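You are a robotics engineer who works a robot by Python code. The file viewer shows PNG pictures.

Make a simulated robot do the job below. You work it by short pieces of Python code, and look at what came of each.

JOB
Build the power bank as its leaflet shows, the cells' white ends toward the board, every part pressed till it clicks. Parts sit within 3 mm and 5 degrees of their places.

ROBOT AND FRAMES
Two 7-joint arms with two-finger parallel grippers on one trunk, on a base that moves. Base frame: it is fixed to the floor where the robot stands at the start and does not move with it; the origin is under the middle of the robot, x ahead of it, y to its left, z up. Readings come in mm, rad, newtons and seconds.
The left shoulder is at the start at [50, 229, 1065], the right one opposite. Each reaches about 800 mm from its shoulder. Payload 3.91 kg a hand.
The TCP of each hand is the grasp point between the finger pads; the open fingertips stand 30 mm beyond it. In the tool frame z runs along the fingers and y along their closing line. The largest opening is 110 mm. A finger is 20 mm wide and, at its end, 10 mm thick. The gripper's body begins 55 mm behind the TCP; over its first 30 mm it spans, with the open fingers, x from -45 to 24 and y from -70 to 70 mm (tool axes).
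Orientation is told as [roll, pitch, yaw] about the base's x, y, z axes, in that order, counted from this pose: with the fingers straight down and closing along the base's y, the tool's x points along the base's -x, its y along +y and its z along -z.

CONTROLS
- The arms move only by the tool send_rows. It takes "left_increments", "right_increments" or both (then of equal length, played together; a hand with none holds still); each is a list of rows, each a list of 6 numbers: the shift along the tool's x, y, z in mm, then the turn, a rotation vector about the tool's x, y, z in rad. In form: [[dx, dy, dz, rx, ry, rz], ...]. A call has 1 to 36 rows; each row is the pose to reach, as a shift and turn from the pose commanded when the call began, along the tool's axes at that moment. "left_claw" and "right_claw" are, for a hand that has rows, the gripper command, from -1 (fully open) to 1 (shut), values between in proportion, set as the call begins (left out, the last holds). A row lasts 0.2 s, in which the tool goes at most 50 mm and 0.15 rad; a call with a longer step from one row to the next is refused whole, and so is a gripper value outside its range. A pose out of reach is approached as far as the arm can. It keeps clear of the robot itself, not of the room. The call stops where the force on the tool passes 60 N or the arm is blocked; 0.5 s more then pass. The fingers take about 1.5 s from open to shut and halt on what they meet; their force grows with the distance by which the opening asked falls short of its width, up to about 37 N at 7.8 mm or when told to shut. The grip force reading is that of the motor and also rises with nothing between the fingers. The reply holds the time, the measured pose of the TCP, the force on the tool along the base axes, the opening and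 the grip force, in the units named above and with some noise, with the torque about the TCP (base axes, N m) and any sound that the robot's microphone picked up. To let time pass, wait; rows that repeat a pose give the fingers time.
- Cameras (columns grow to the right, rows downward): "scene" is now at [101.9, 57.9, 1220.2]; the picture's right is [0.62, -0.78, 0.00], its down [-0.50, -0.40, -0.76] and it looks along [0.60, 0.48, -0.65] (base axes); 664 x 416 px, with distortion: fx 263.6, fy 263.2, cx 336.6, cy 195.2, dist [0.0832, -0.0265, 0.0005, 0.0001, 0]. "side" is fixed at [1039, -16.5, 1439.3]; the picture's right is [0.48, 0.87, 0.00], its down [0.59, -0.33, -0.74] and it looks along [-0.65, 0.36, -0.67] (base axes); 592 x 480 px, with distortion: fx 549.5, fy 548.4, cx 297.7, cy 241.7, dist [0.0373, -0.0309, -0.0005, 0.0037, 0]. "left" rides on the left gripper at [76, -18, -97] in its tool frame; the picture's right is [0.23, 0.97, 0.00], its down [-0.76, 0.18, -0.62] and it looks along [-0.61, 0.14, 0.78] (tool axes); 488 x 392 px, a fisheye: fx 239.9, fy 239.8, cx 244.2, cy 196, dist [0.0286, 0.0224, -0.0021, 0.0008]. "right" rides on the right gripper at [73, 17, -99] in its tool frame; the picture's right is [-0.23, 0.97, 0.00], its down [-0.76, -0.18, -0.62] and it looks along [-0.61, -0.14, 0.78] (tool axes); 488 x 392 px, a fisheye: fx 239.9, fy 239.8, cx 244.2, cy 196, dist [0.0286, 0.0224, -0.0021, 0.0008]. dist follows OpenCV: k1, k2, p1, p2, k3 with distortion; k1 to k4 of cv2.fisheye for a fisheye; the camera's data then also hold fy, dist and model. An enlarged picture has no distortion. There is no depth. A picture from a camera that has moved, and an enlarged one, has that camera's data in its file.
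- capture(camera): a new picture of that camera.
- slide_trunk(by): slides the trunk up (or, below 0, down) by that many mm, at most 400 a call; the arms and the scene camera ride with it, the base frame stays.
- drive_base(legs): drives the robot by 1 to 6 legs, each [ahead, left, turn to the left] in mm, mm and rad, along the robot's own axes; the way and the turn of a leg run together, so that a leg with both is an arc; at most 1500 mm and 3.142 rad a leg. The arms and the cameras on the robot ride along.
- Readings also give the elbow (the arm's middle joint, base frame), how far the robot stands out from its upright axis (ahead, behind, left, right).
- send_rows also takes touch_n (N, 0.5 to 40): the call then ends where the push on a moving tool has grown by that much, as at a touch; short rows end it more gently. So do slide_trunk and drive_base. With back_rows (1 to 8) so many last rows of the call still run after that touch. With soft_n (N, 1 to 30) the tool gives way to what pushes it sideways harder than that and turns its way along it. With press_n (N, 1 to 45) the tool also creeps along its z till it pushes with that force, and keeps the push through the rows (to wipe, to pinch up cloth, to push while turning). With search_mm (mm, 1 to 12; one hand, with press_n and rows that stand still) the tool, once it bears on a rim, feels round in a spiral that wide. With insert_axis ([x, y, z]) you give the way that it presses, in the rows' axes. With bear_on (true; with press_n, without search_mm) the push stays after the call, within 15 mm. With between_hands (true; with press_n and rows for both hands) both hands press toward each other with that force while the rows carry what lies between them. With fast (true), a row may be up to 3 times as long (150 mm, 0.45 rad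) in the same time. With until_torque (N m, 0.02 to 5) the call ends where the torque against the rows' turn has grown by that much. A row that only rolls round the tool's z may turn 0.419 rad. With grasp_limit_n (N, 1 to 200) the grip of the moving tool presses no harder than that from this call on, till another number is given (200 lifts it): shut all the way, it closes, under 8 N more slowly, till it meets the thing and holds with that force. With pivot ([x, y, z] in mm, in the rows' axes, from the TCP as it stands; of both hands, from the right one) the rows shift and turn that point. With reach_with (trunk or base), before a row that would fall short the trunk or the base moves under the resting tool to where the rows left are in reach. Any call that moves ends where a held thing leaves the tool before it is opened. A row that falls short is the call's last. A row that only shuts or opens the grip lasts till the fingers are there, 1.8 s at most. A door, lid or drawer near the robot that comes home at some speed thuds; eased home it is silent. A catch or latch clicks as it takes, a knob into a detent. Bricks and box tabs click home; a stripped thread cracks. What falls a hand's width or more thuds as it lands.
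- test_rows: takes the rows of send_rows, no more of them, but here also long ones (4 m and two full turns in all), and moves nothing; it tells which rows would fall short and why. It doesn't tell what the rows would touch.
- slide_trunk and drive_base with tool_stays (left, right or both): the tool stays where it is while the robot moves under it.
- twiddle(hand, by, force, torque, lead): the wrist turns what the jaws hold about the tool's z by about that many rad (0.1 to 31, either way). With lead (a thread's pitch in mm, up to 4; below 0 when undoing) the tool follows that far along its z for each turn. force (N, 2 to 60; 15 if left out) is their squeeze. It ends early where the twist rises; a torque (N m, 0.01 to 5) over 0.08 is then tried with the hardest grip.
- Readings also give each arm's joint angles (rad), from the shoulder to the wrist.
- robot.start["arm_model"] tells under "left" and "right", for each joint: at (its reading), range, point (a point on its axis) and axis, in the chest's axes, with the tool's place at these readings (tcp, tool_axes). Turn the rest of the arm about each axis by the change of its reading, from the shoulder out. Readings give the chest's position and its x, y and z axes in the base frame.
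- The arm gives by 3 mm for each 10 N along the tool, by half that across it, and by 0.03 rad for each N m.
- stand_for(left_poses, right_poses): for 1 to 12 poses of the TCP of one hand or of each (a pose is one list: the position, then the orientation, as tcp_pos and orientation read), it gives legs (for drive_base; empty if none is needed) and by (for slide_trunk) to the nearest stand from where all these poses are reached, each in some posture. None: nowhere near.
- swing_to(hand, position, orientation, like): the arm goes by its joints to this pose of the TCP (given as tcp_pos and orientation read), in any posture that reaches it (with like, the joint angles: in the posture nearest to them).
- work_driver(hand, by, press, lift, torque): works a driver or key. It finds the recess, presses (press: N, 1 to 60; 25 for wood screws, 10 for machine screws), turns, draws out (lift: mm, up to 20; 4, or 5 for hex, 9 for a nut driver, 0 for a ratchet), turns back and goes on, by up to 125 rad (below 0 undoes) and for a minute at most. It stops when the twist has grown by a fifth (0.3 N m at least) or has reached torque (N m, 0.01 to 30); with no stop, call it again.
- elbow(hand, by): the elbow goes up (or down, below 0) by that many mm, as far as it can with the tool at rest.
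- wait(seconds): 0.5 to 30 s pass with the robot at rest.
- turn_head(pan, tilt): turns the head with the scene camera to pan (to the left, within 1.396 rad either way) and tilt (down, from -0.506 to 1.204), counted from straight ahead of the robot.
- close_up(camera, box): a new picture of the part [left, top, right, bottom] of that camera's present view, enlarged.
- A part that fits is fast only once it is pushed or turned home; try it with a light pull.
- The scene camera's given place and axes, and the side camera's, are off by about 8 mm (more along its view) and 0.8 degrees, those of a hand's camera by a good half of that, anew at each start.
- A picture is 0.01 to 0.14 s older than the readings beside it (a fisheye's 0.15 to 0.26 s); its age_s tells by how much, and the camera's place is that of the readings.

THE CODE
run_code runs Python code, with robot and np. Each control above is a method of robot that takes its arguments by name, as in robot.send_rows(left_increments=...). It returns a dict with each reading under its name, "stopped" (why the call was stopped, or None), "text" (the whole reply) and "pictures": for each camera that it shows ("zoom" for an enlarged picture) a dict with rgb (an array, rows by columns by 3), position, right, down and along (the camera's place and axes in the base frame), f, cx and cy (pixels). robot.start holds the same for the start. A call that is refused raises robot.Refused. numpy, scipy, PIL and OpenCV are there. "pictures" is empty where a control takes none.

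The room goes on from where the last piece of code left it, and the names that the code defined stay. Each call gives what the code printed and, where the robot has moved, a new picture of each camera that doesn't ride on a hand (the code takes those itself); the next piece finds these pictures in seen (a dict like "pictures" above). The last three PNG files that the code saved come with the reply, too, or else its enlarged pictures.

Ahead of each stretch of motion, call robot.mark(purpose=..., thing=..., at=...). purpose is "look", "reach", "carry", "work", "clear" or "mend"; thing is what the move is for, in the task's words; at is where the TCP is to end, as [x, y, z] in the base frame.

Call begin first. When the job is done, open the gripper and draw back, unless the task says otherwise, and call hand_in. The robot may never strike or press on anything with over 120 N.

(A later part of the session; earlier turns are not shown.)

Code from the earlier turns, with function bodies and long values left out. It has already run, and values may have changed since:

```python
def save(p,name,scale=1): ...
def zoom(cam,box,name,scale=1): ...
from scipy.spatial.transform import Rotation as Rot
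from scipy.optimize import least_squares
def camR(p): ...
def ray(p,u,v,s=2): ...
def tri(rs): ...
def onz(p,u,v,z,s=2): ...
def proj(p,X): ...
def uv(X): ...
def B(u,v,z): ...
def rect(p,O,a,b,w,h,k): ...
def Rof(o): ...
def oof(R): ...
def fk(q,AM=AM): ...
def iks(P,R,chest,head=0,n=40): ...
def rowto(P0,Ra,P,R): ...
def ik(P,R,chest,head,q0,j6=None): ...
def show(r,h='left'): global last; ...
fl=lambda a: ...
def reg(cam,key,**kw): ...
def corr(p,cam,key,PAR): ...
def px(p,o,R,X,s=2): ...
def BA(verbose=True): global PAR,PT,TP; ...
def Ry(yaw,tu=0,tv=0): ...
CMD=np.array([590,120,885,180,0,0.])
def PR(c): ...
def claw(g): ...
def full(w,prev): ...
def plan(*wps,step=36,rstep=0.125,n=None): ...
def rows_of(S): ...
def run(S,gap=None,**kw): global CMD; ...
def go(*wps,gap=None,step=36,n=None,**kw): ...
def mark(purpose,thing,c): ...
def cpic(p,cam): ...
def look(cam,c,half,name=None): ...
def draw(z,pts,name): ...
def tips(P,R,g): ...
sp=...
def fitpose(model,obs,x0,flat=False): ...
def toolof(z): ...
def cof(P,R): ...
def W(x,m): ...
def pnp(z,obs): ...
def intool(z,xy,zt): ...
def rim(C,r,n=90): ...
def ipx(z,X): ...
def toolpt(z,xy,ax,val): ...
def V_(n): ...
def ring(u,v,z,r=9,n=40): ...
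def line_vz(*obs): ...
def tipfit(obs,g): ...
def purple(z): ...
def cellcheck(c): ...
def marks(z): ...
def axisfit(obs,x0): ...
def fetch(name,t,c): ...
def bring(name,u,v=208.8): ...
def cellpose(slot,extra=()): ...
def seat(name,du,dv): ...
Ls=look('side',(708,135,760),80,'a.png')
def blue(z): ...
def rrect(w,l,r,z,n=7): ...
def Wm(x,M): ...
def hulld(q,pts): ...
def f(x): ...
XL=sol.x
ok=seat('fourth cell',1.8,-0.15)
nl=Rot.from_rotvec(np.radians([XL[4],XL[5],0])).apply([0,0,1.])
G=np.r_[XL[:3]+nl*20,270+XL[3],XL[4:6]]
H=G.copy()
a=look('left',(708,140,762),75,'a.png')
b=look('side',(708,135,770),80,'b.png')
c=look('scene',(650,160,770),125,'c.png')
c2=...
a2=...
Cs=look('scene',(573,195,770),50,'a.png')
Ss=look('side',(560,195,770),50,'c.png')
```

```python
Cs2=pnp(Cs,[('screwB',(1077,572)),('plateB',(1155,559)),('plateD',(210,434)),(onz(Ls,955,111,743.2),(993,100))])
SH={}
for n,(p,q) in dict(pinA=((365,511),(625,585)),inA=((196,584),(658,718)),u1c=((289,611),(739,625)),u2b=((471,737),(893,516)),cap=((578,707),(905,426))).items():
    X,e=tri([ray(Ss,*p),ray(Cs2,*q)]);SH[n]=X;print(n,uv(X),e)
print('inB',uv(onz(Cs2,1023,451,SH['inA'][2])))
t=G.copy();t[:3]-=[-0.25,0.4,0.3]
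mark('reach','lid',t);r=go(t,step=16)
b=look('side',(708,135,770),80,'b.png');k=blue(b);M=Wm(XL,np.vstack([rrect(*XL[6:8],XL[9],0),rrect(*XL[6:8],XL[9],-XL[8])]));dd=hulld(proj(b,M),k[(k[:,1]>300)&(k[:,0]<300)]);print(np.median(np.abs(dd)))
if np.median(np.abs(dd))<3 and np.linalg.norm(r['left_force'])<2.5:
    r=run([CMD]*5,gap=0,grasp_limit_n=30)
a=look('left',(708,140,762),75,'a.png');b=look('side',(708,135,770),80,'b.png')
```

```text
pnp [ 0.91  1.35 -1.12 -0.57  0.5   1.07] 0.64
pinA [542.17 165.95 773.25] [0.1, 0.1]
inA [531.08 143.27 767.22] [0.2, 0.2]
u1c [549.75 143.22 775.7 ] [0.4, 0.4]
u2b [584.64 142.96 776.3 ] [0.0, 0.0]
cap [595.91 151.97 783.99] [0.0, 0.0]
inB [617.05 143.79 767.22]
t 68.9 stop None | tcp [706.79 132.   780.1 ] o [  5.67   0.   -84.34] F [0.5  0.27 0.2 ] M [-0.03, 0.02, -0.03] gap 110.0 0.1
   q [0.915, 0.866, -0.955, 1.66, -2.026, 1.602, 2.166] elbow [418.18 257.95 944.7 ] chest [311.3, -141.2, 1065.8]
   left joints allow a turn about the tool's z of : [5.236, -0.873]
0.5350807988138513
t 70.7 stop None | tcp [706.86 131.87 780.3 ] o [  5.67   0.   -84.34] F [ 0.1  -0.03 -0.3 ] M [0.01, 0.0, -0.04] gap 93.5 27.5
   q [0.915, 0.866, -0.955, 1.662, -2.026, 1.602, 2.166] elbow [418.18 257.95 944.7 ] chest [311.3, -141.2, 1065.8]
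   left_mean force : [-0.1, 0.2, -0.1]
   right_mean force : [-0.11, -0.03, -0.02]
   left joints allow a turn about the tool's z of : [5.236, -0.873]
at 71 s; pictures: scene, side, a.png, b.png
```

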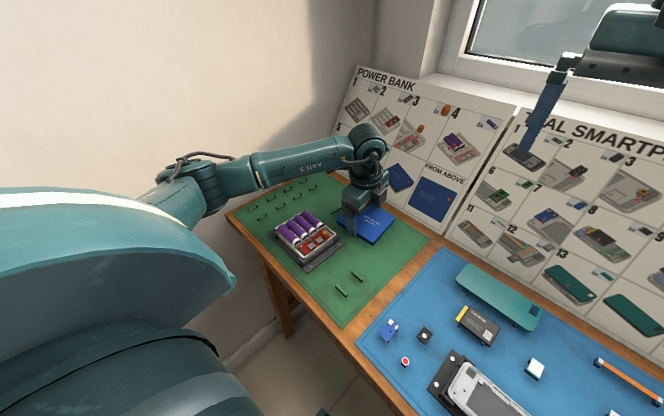

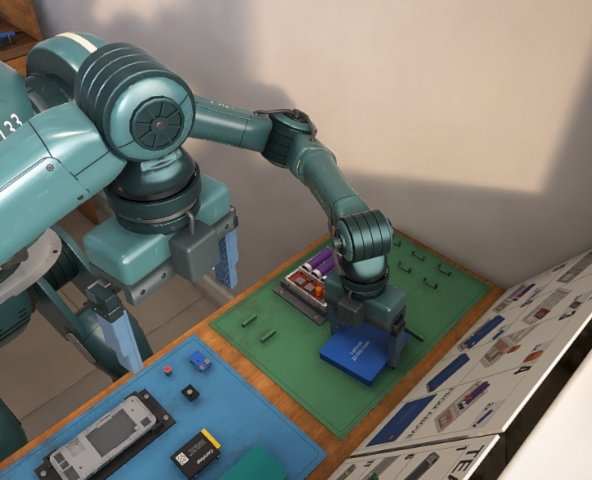

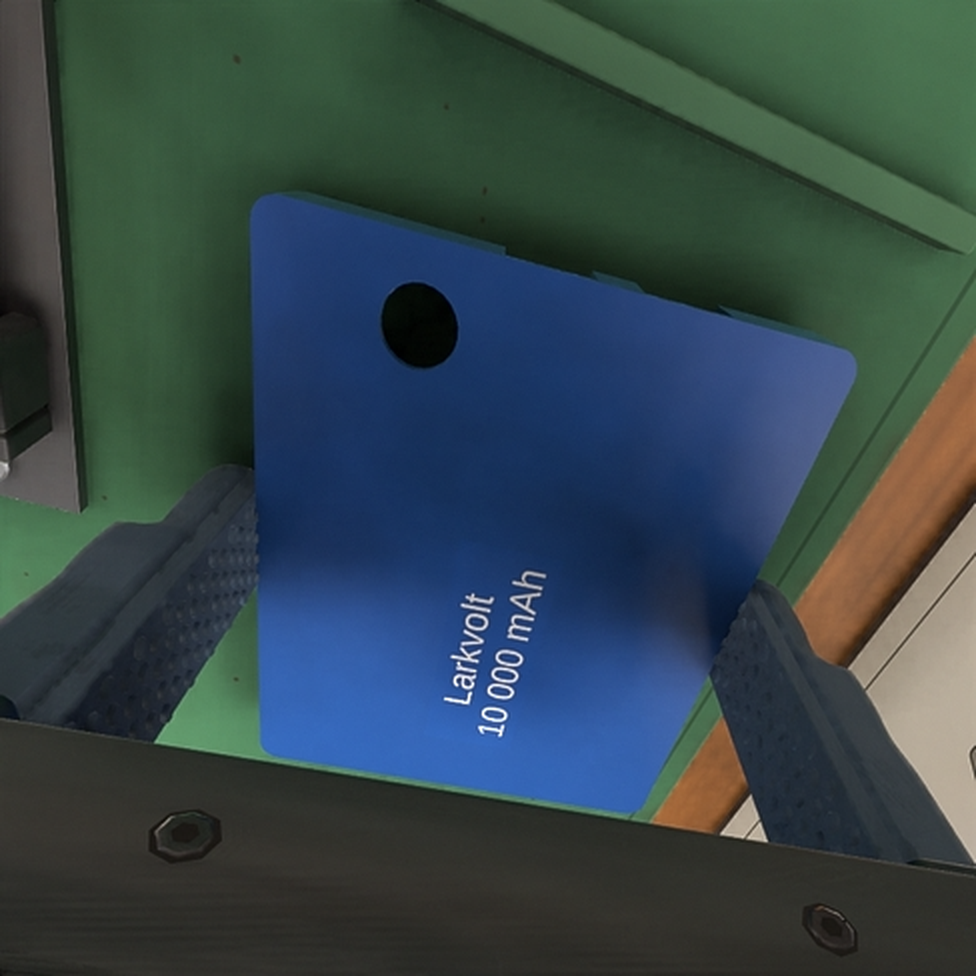

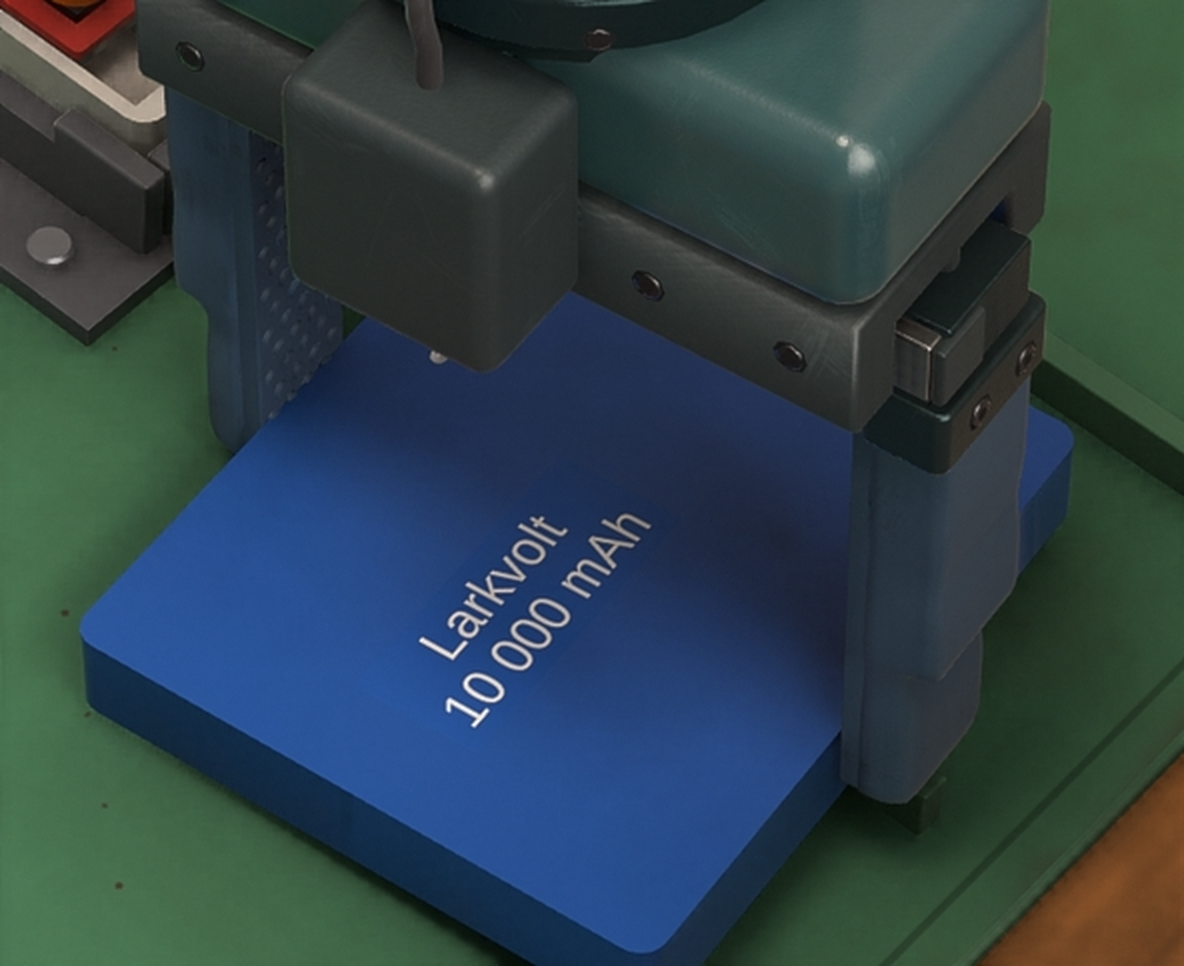

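```python
S=plan((702,132,848,268,0.4,-4),(574.4,194.5,852,92,0,0),(574.4,194.5,821,90.1,0,0),step=30,rstep=0.135);S=np.vstack([S,S[-1:]])
for cc in S[:8]:
    P,R=PR(cc);K=np.array([uv(P+R@[sx*55,sy*47,34.5]) for sx in(-1,1) for sy in(-1,1)]);print(cc,K[:,0].min().round(),K[:,2].min().round())
t=robot.test_rows(left_increments=rows_of(S))['text'];print(len(S),t)
if 'every' in t:
    mark('carry','lid',(574.4,194.5,802));r=run(S)
    a=look('left',(574,175,790),65,'a.png');b=look('side',(574,195,785),80,'b.png');c=look('scene',(574,195,785),100,'c.png')
```

```text
[706.22 132.58 789.54 274.44   0.58  -5.42] 659.0 751.0
[702.88 133.51 805.   269.68   0.53  -4.98] 659.0 766.0
[697.54 135.55 818.06 262.17   0.47  -4.52] 646.0 779.0
[692.15 137.81 826.44 254.65   0.43  -4.17] 635.0 787.0
[686.74 140.2  832.49 247.13   0.4   -3.87] 625.0 793.0
[681.32 142.65 837.06 239.61   0.37  -3.61] 615.0 798.0
[675.9  145.16 840.59 232.08   0.34  -3.36] 607.0 802.0
[670.46 147.7  843.35 224.56   0.32  -3.14] 600.0 805.0
28 left hand would fall short: row 26, 27, 28 (row 26: joint 6, 7 at its end (1 is at the shoulder); short by 2.0 mm and 2.059 rad; another posture of the arm reaches the last pose; with reach_with the robot looks for a place from which the rows are in reach)
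at 71 s; pictures: scene, side
```

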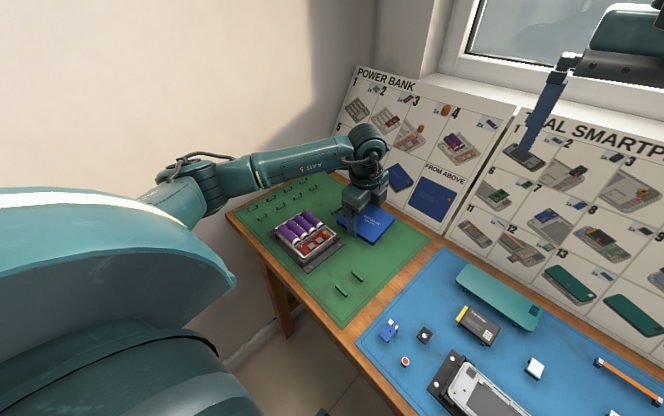

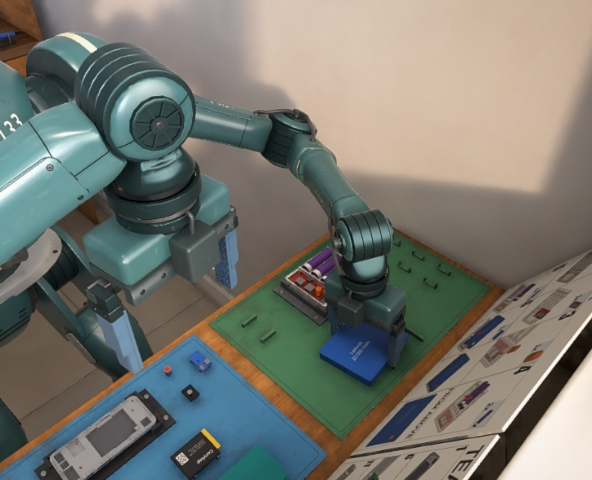

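```python
def rows_of(S):
    rows=np.array([rowto(*PR(CMD),*PR(c)) for c in S])
    for i in range(1,len(rows)):
        w=rows[i,3:];n=np.linalg.norm(w)
        if n>2 and w@rows[i-1,3:]<0: rows[i,3:]=w/n*(n-2*np.pi)
    return rows.tolist()
print(np.array(rows_of(S))[-6:])
t=robot.test_rows(left_increments=rows_of(S))['text'];print(len(S),t)
if 'every' in t:
    mark('carry','lid',(574.4,194.5,802));r=run(S)
    a=look('left',(574,175,790),65,'a.png');b=look('side',(574,195,785),80,'b.png');c=look('scene',(574,195,785),100,'c.png')
```

```text
[[  66.25 -105.42  -72.07    0.02   -0.13    2.86]
 [  69.36 -110.73  -69.34    0.01   -0.14    2.99]
 [  72.41 -116.16  -64.6    -0.     -0.15    3.12]
 [  74.31 -119.91  -58.1    -0.01   -0.16    3.21]
 [  74.82 -121.4   -51.4    -0.01   -0.16    3.23]
 [  74.82 -121.4   -51.4    -0.01   -0.16    3.23]]
28 every row is in reach
t 76.6 stop None | tcp [574.85 192.88 821.9 ] o [ 0.    0.11 90.3 ] F [ 0.9  -0.48  0.1 ] M [-0.02, 0.02, -0.01] gap 93.5 27.8
   q [0.899, 1.37, -1.012, 2.032, -1.726, 1.532, -1.082] elbow [ 298.25  315.38 1025.6 ] chest [311.4, -141.2, 1065.8]
   left joints allow a turn about the tool's z of : [1.92, -4.014]
at 77 s; pictures: scene, side, a.png, b.png, c.png
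```

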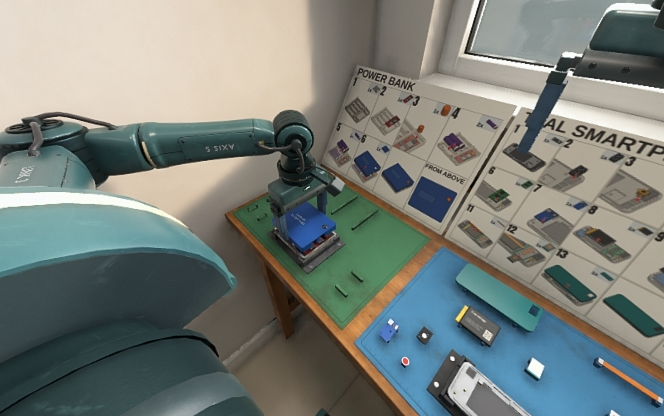

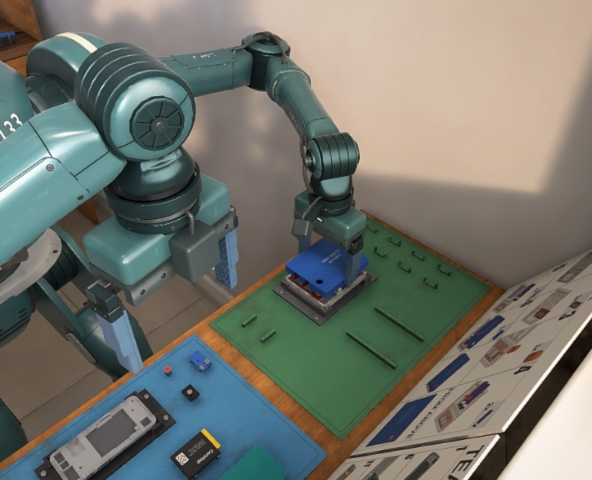

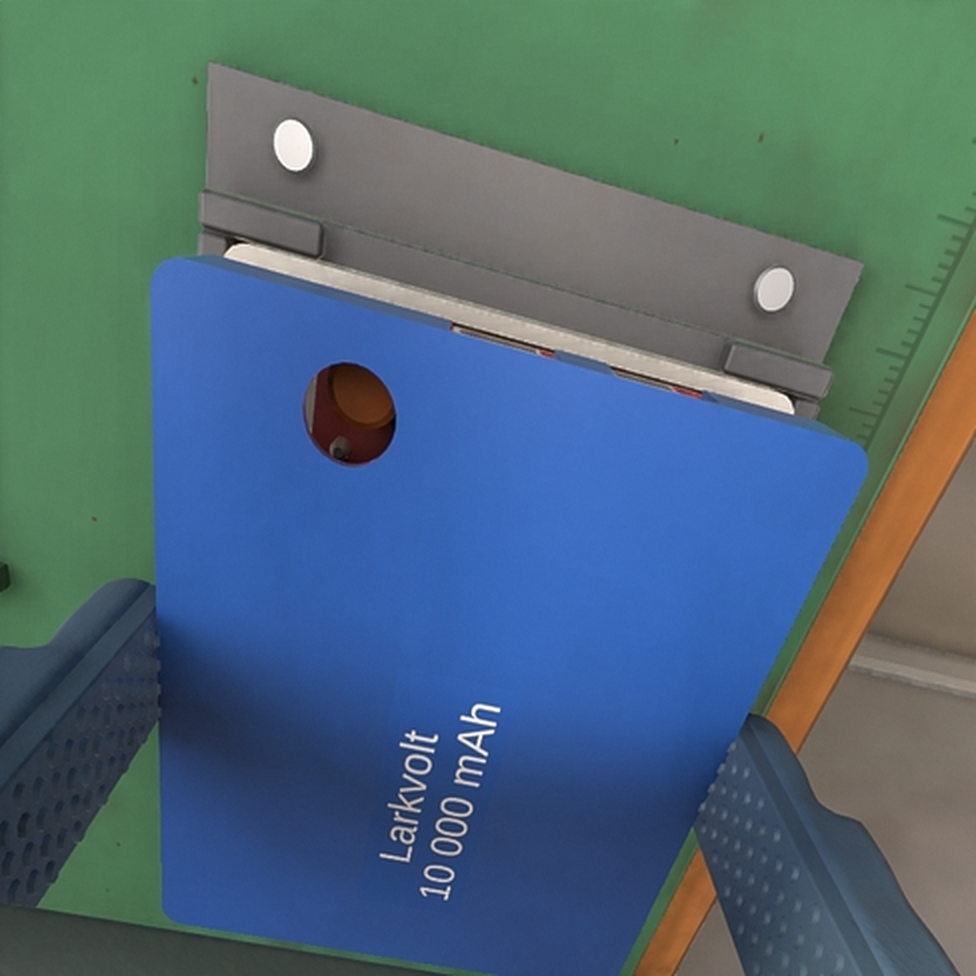

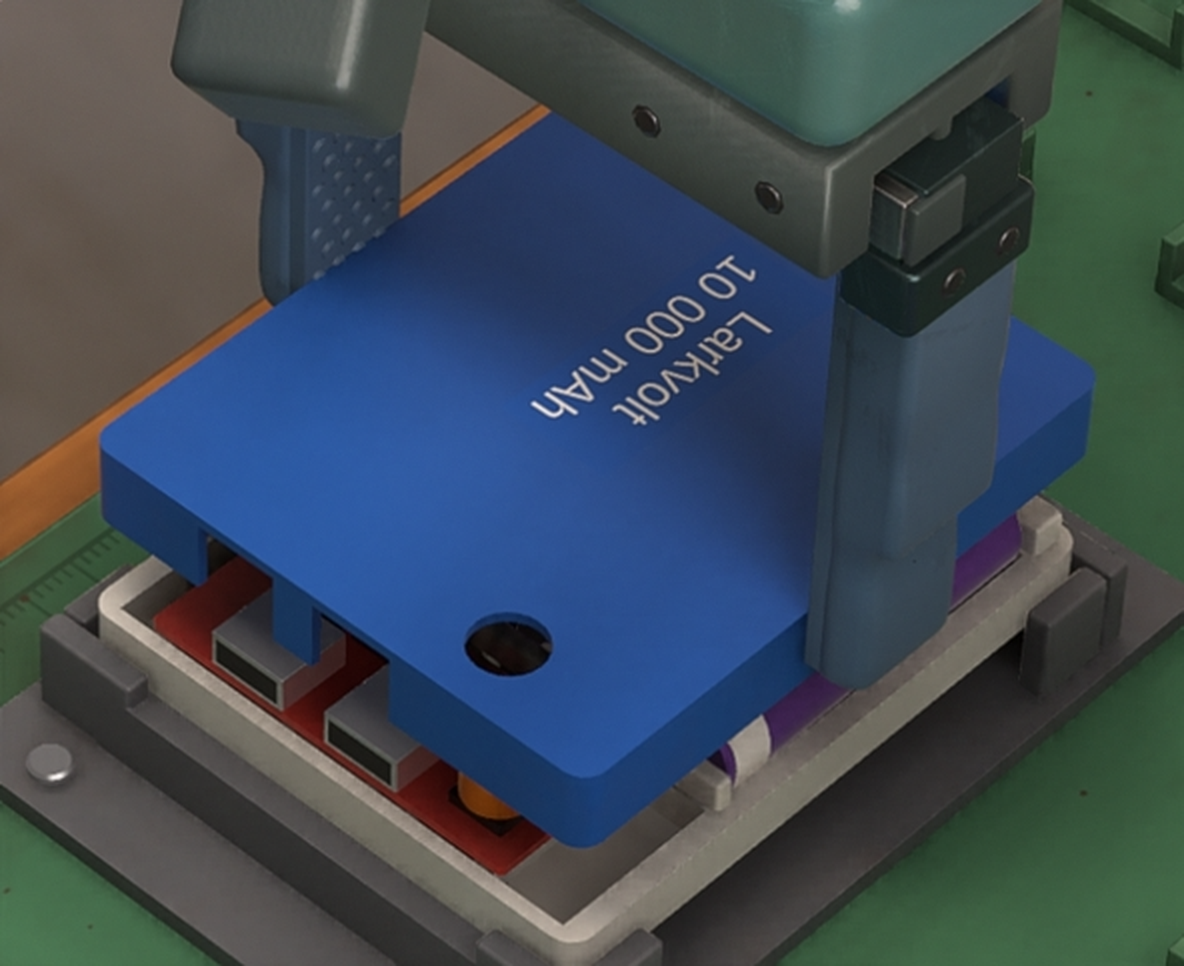

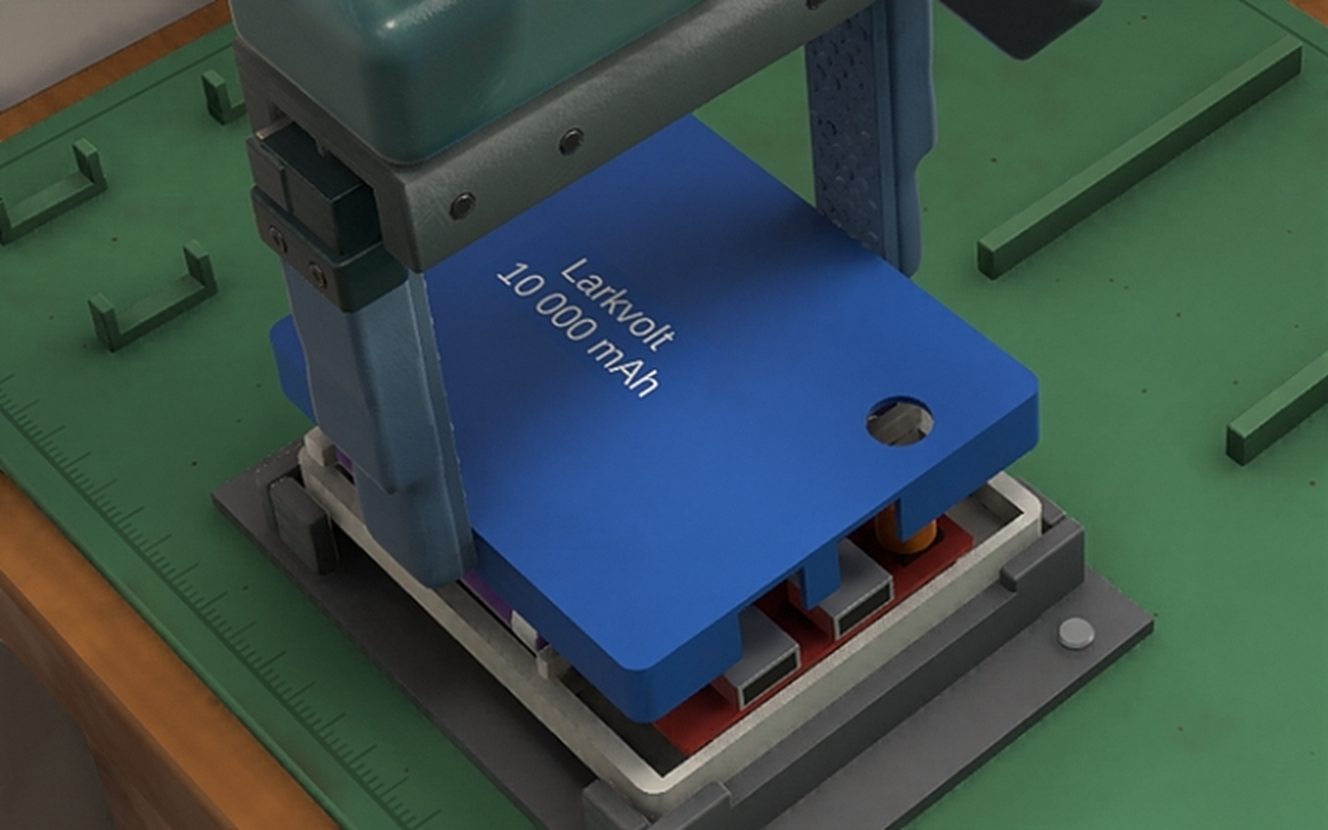

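```python
a2=pnp(a,[('screwB',(292,144)),('screwA',(776,289)),('plateB',(208,62)),('plateA',(864,263))]);print(cof(*toolof(a2)),CMD)
c2=pnp(c,[('screwB',(1077,632)),('plateB',(1155,619)),('plateD',(210,494)),(onz(Ls,955,111,743.2),(994,160))])
b2=b
M0=np.vstack([rrect(*XL[6:8],XL[9],0),rrect(*XL[6:8],XL[9],-XL[8])])
VW=[(a2,blue(a2),(350,414)),(b2,blue(b2),(508,644)),(c2,blue(c2),(900,421))]
x=np.array([574,194.5,801,180.1,0,0])
x=least_squares(lambda x:np.r_[np.concatenate([ipx(z,Wm(x,[XL[10],XL[11],0]))-hc for z,k,hc in VW]),10*(x[3:]-[180.1,0,0])],x).x;print(x)
for thr in (4,2,1.5):
    sel=[k[np.abs(hulld(proj(z,Wm(x,M0)),k)+.5)<thr] for z,k,hc in VW]
    sol=least_squares(lambda x:np.concatenate([np.r_[hulld(proj(z,Wm(x,M0)),k)+.5,ipx(z,Wm(x,[XL[10],XL[11],0]))-hc] for (z,_,hc),k in zip(VW,sel)]),x,loss='soft_l1',f_scale=.5);x=sol.x
print('lid',x,[len(k) for k in sel],np.sqrt(np.mean(sol.fun**2)),'hole',uv(Wm(x,[XL[10],XL[11],0])));xl=x
print('cap via hand',uv(onz(a2,362,394,784)))
SO=[(b2,np.array([(98,603),(1073,543),(567,943),(300,748),(800,774)])),(c2,np.array([(299,463),(1041,509),(657,793)])),(a2,np.array([(240,242),(500,312),(780,393)]))]
def f(x):
    M=Wm(np.r_[x[:4],0,0],rrect(*XL[6:8],XL[9],0));return np.r_[np.concatenate([hulld(ipx(z,M),k[:3]) for z,k in SO[:2]]),(x[2]-767.6)*2]
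sol=least_squares(f,[574,194.6,767.6,0]);print('shell',sol.x,sol.fun)
xs=np.r_[sol.x,0,0];draw(b2,list(Wm(xs,rrect(*XL[6:8],XL[9],0)))+list(Wm(xl,M0)),'b.png');draw(c2,list(Wm(xs,rrect(*XL[6:8],XL[9],0)))+list(Wm(xl,M0)),'c.png')
```

```text
pnp [-0.49 -1.43 -1.07 -0.08 -0.69 -3.45] 0.87
[573.87 195.57 820.33  90.11   0.06  -0.07] [574.4 194.5 821.   90.1   0.    0. ]
pnp [ 1.11  1.29 -1.26 -0.38  0.69  1.66] 0.77
[573.86 195.22 800.51 180.1    0.     0.  ]
lid [573.98 195.52 800.46 180.08  -0.14  -0.28] [117, 84, 66] 0.6114288196914948 hole [596.01 152.96 800.67]
cap via hand [596.26 152.96 784.  ]
shell [573.91 194.9  767.47  -0.01] [ 2.65  3.75  0.46  2.21  1.06  0.68 -0.25]
at 77 s; pictures: b.png, c.png
```

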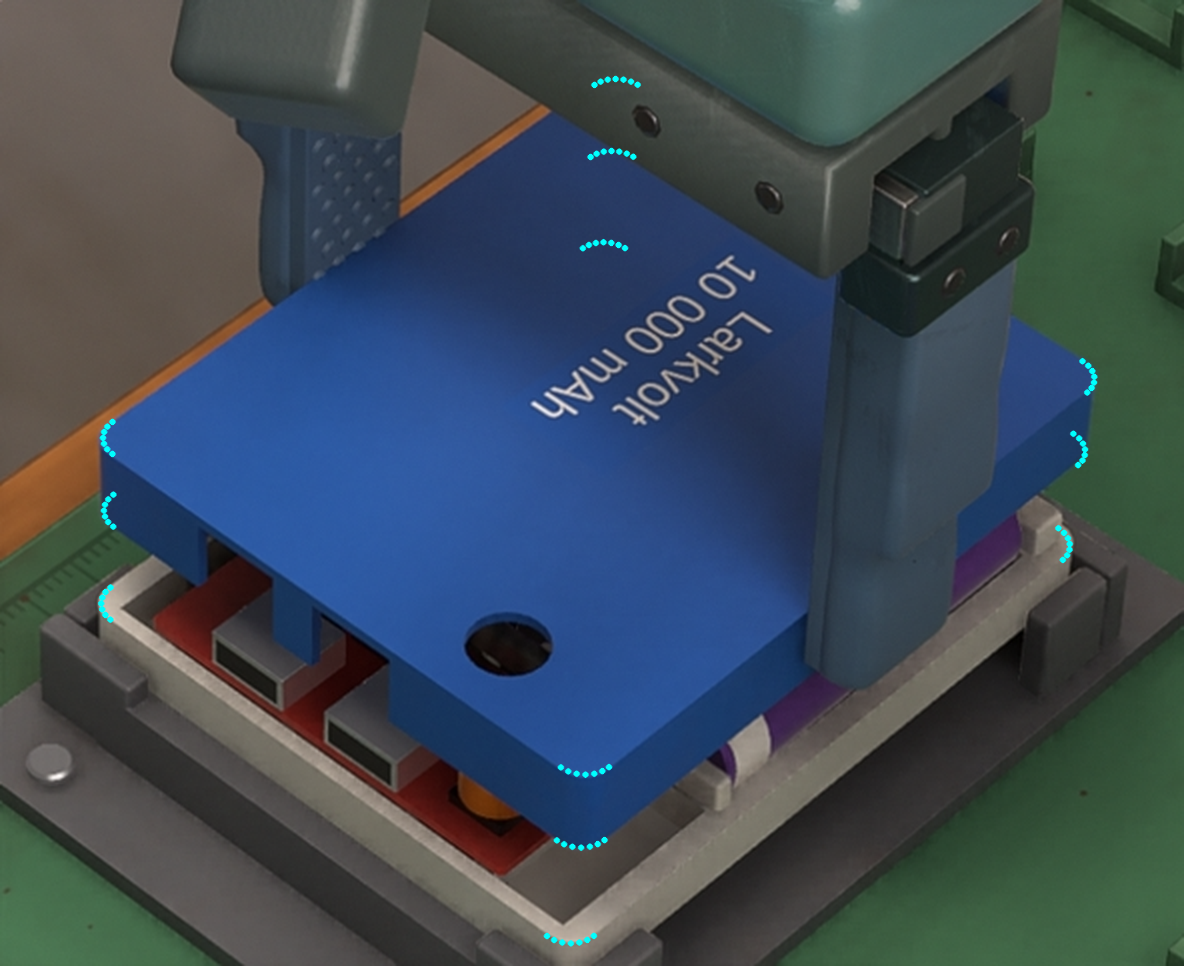

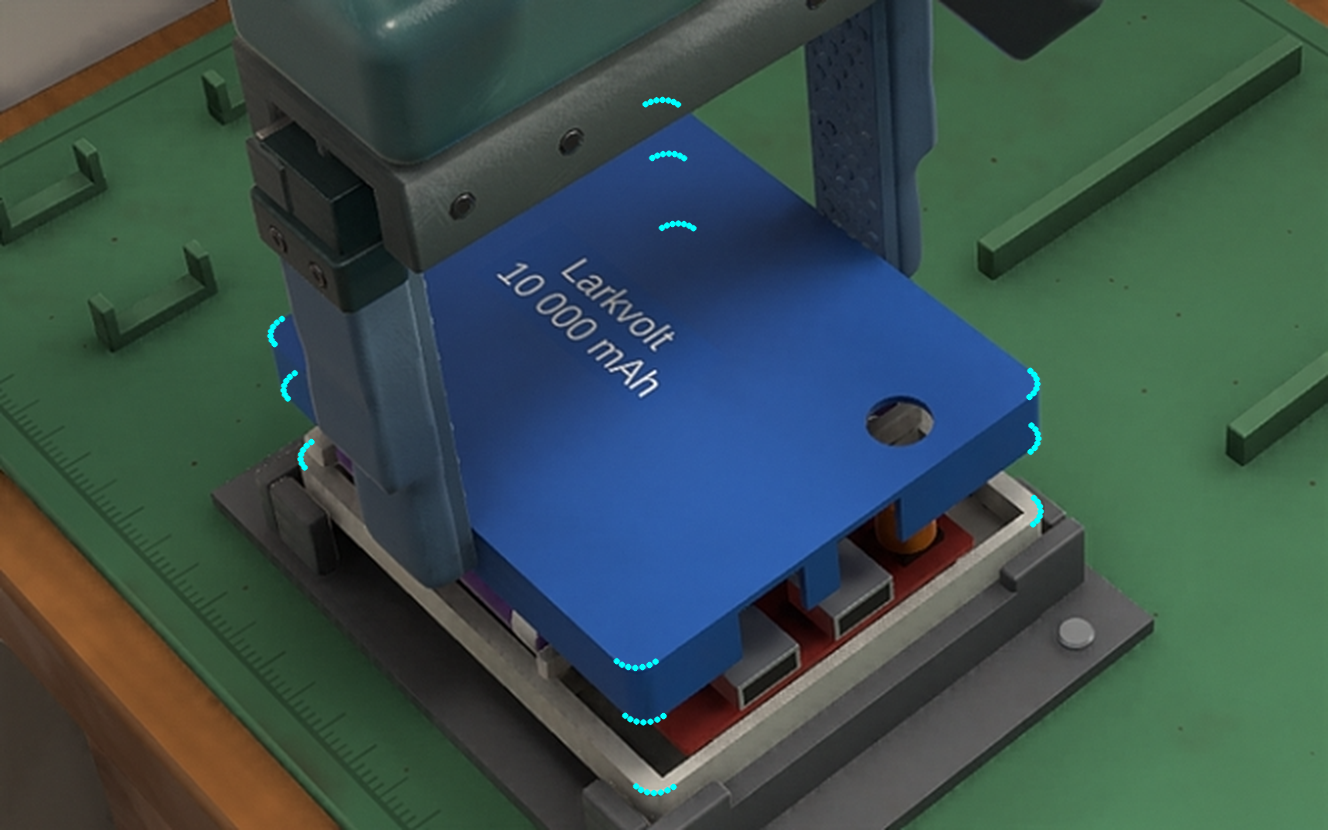

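```python
mark('work','lid',(574.35,194,801))
r=run(np.array([[574.35,193.98,z,90.03,0.05,0.15] for z in (818.5,815,811.5,808.5,806,804.2,802.9,801.8,800.8,800)]),touch_n=12)
a=look('left',(574,175,780),65,'a.png');b=look('side',(574,195,775),80,'b.png');c=look('scene',(574,195,775),100,'c.png')
```

```text
t 78.8 stop None | tcp [574.62 193.15 804.3 ] o [ 0.   0.  90.3] F [0.01 0.73 7.1 ] M [-0.01, 0.1, -0.03] gap 93.5 28.5
   q [0.866, 1.36, -1.031, 2.018, -1.761, 1.491, -1.08] elbow [ 299.9   314.58 1021.6 ] chest [311.2, -141.6, 1065.9]
   left joints allow a turn about the tool's z of : [1.92, -4.014]
at 79 s; pictures: scene, side, a.png, b.png, c.png
```

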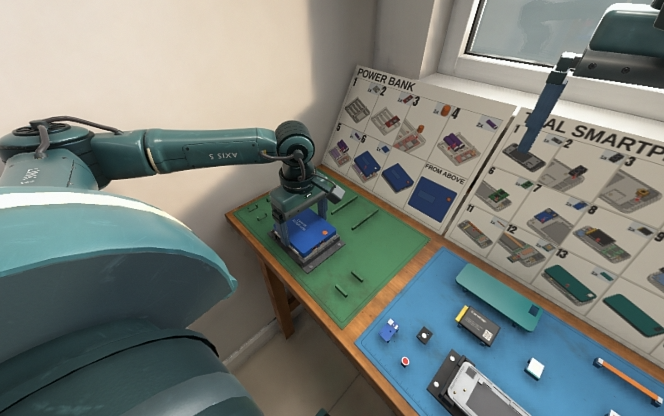

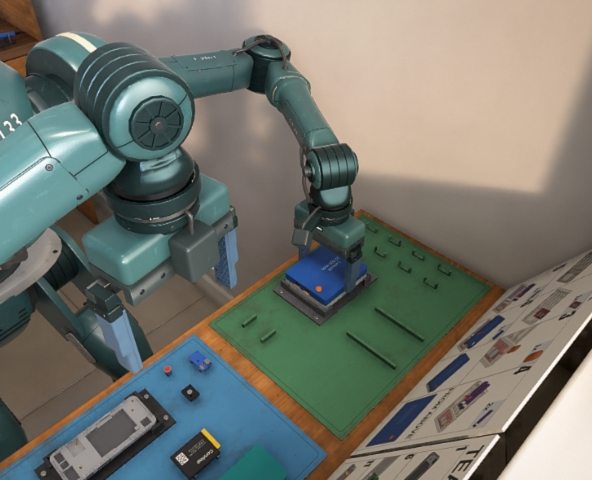

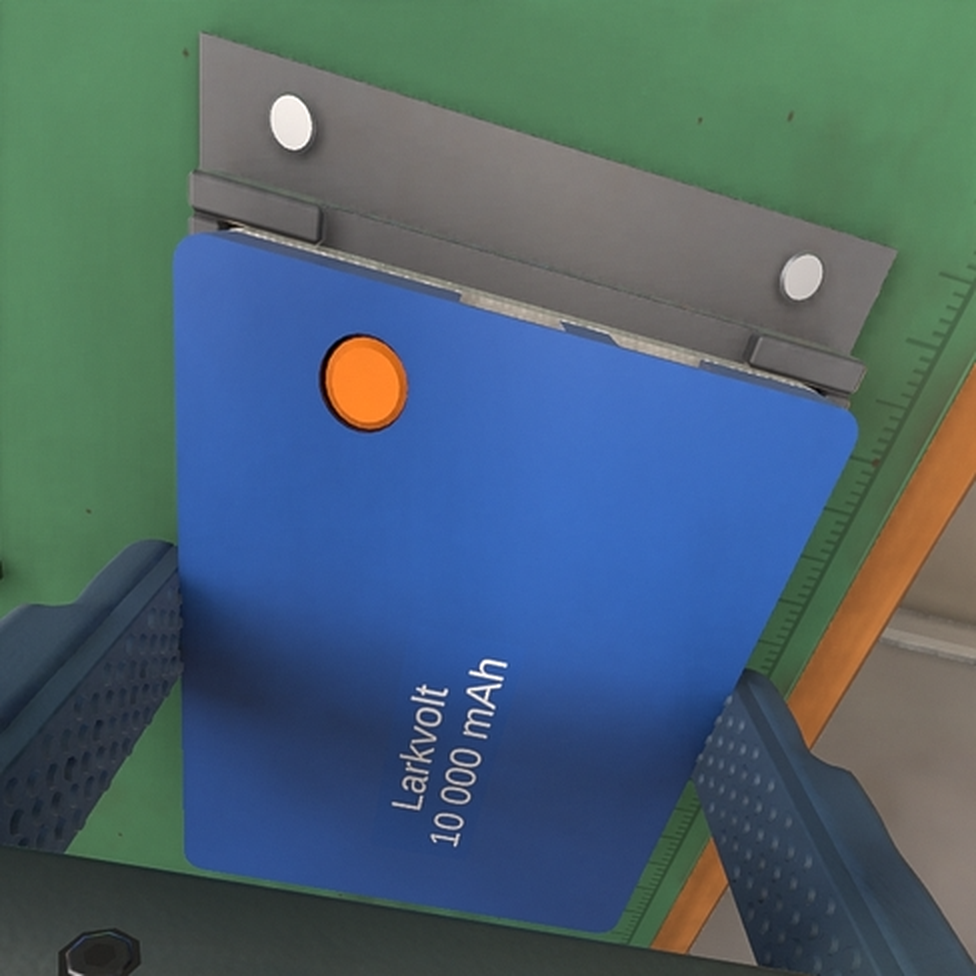

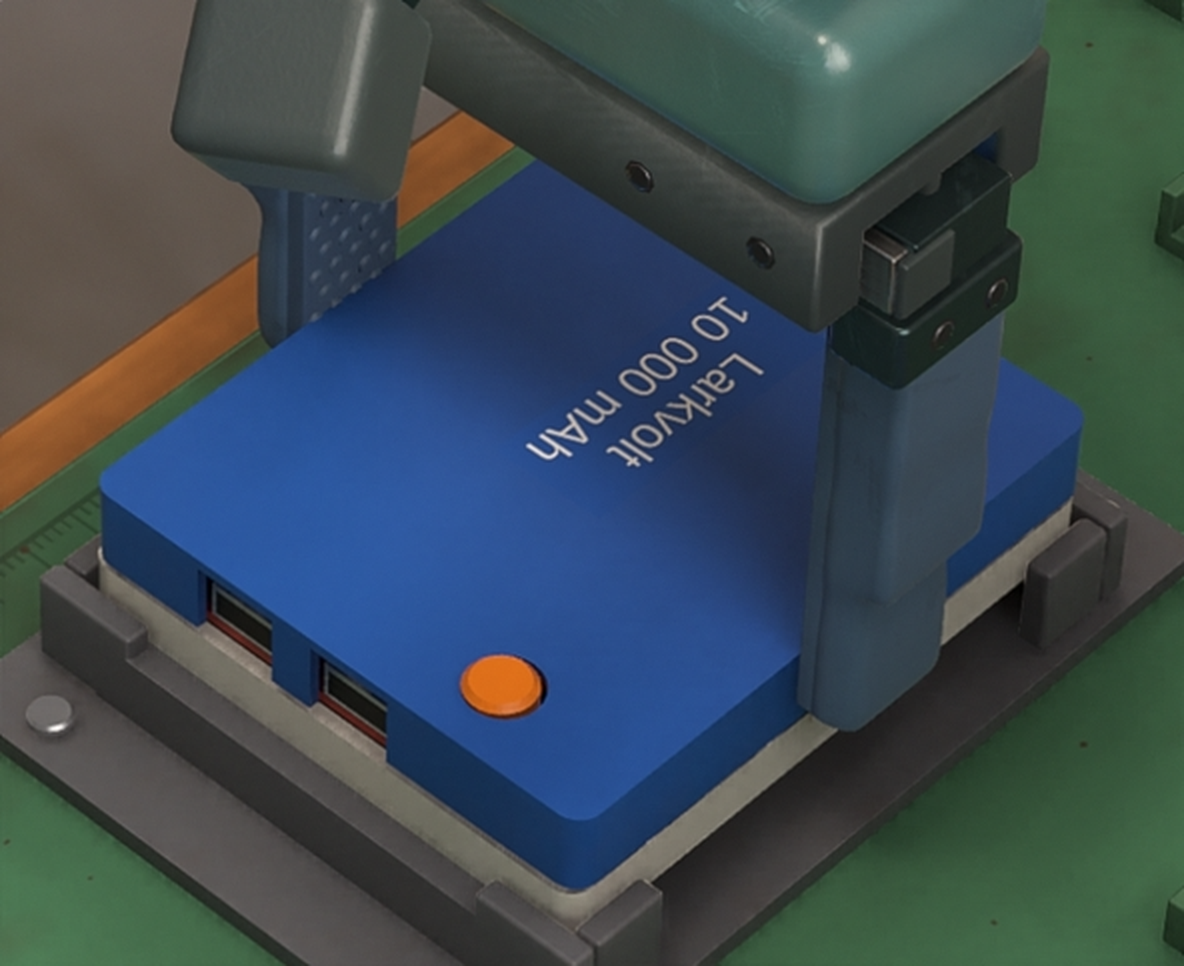

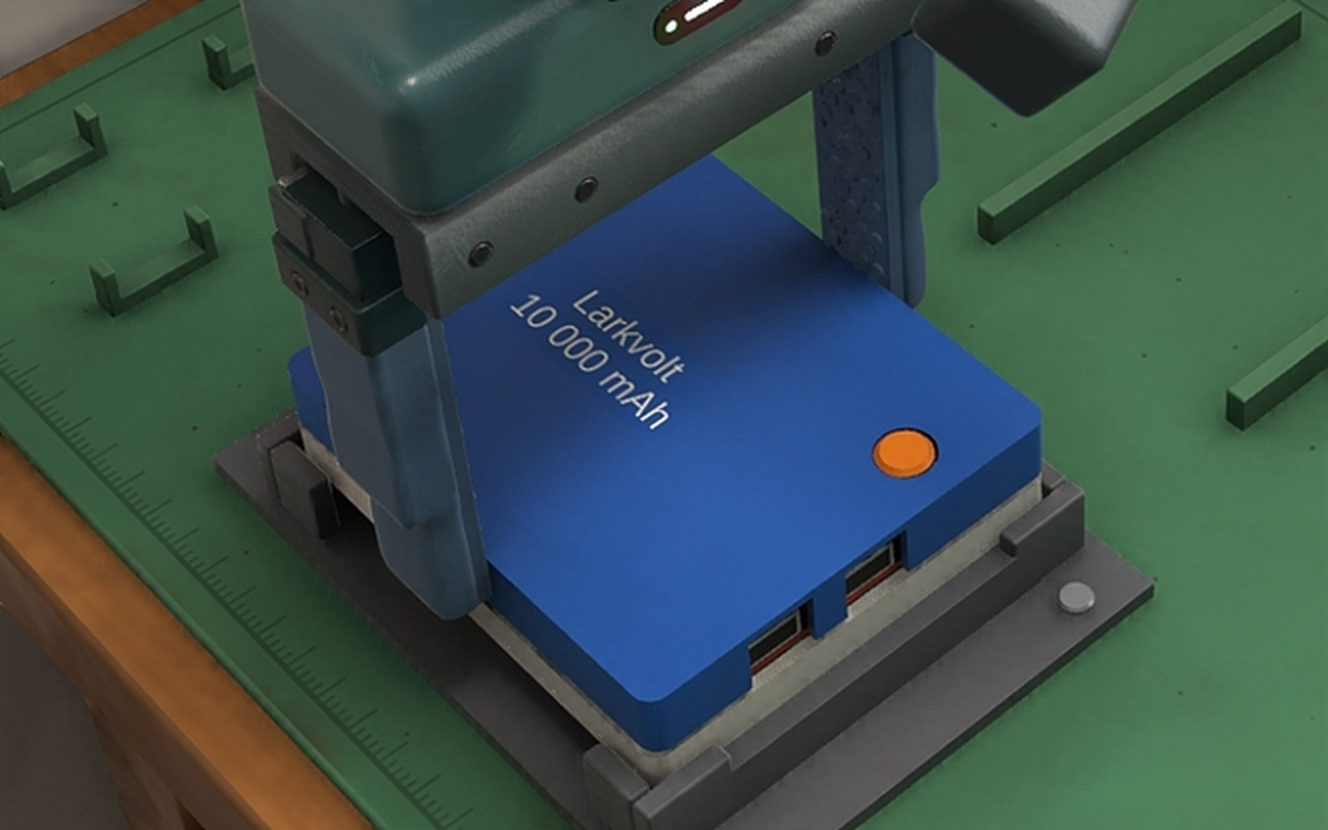

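```python
mark('work','lid',(574.35,193.9,801))
r=run(np.array([[574.35,193.85,z,90.03,0.05,0.15] for z in (798.8,797.6,796.4,795.4,794.8)]),touch_n=20)
a=look('left',(574,175,780),65,'a.png');b=look('side',(574,195,775),80,'b.png');c=look('scene',(574,195,775),100,'c.png')
```

```text
t 80.0 stop None | tcp [574.28 193.05 801.4 ] o [ 0.   0.  90.3] F [-3.08  0.18 15.3 ] M [-0.08, 0.18, 0.02] gap 93.5 28.1
   q [0.862, 1.358, -1.033, 2.016, -1.763, 1.489, -1.082] elbow [ 299.75  317.96 1019.8 ] chest [311.0, -141.9, 1066.5]
   left joints allow a turn about the tool's z of : [1.92, -4.014]
   heard : snap
at 80 s; pictures: scene, side, a.png, b.png, c.png
```

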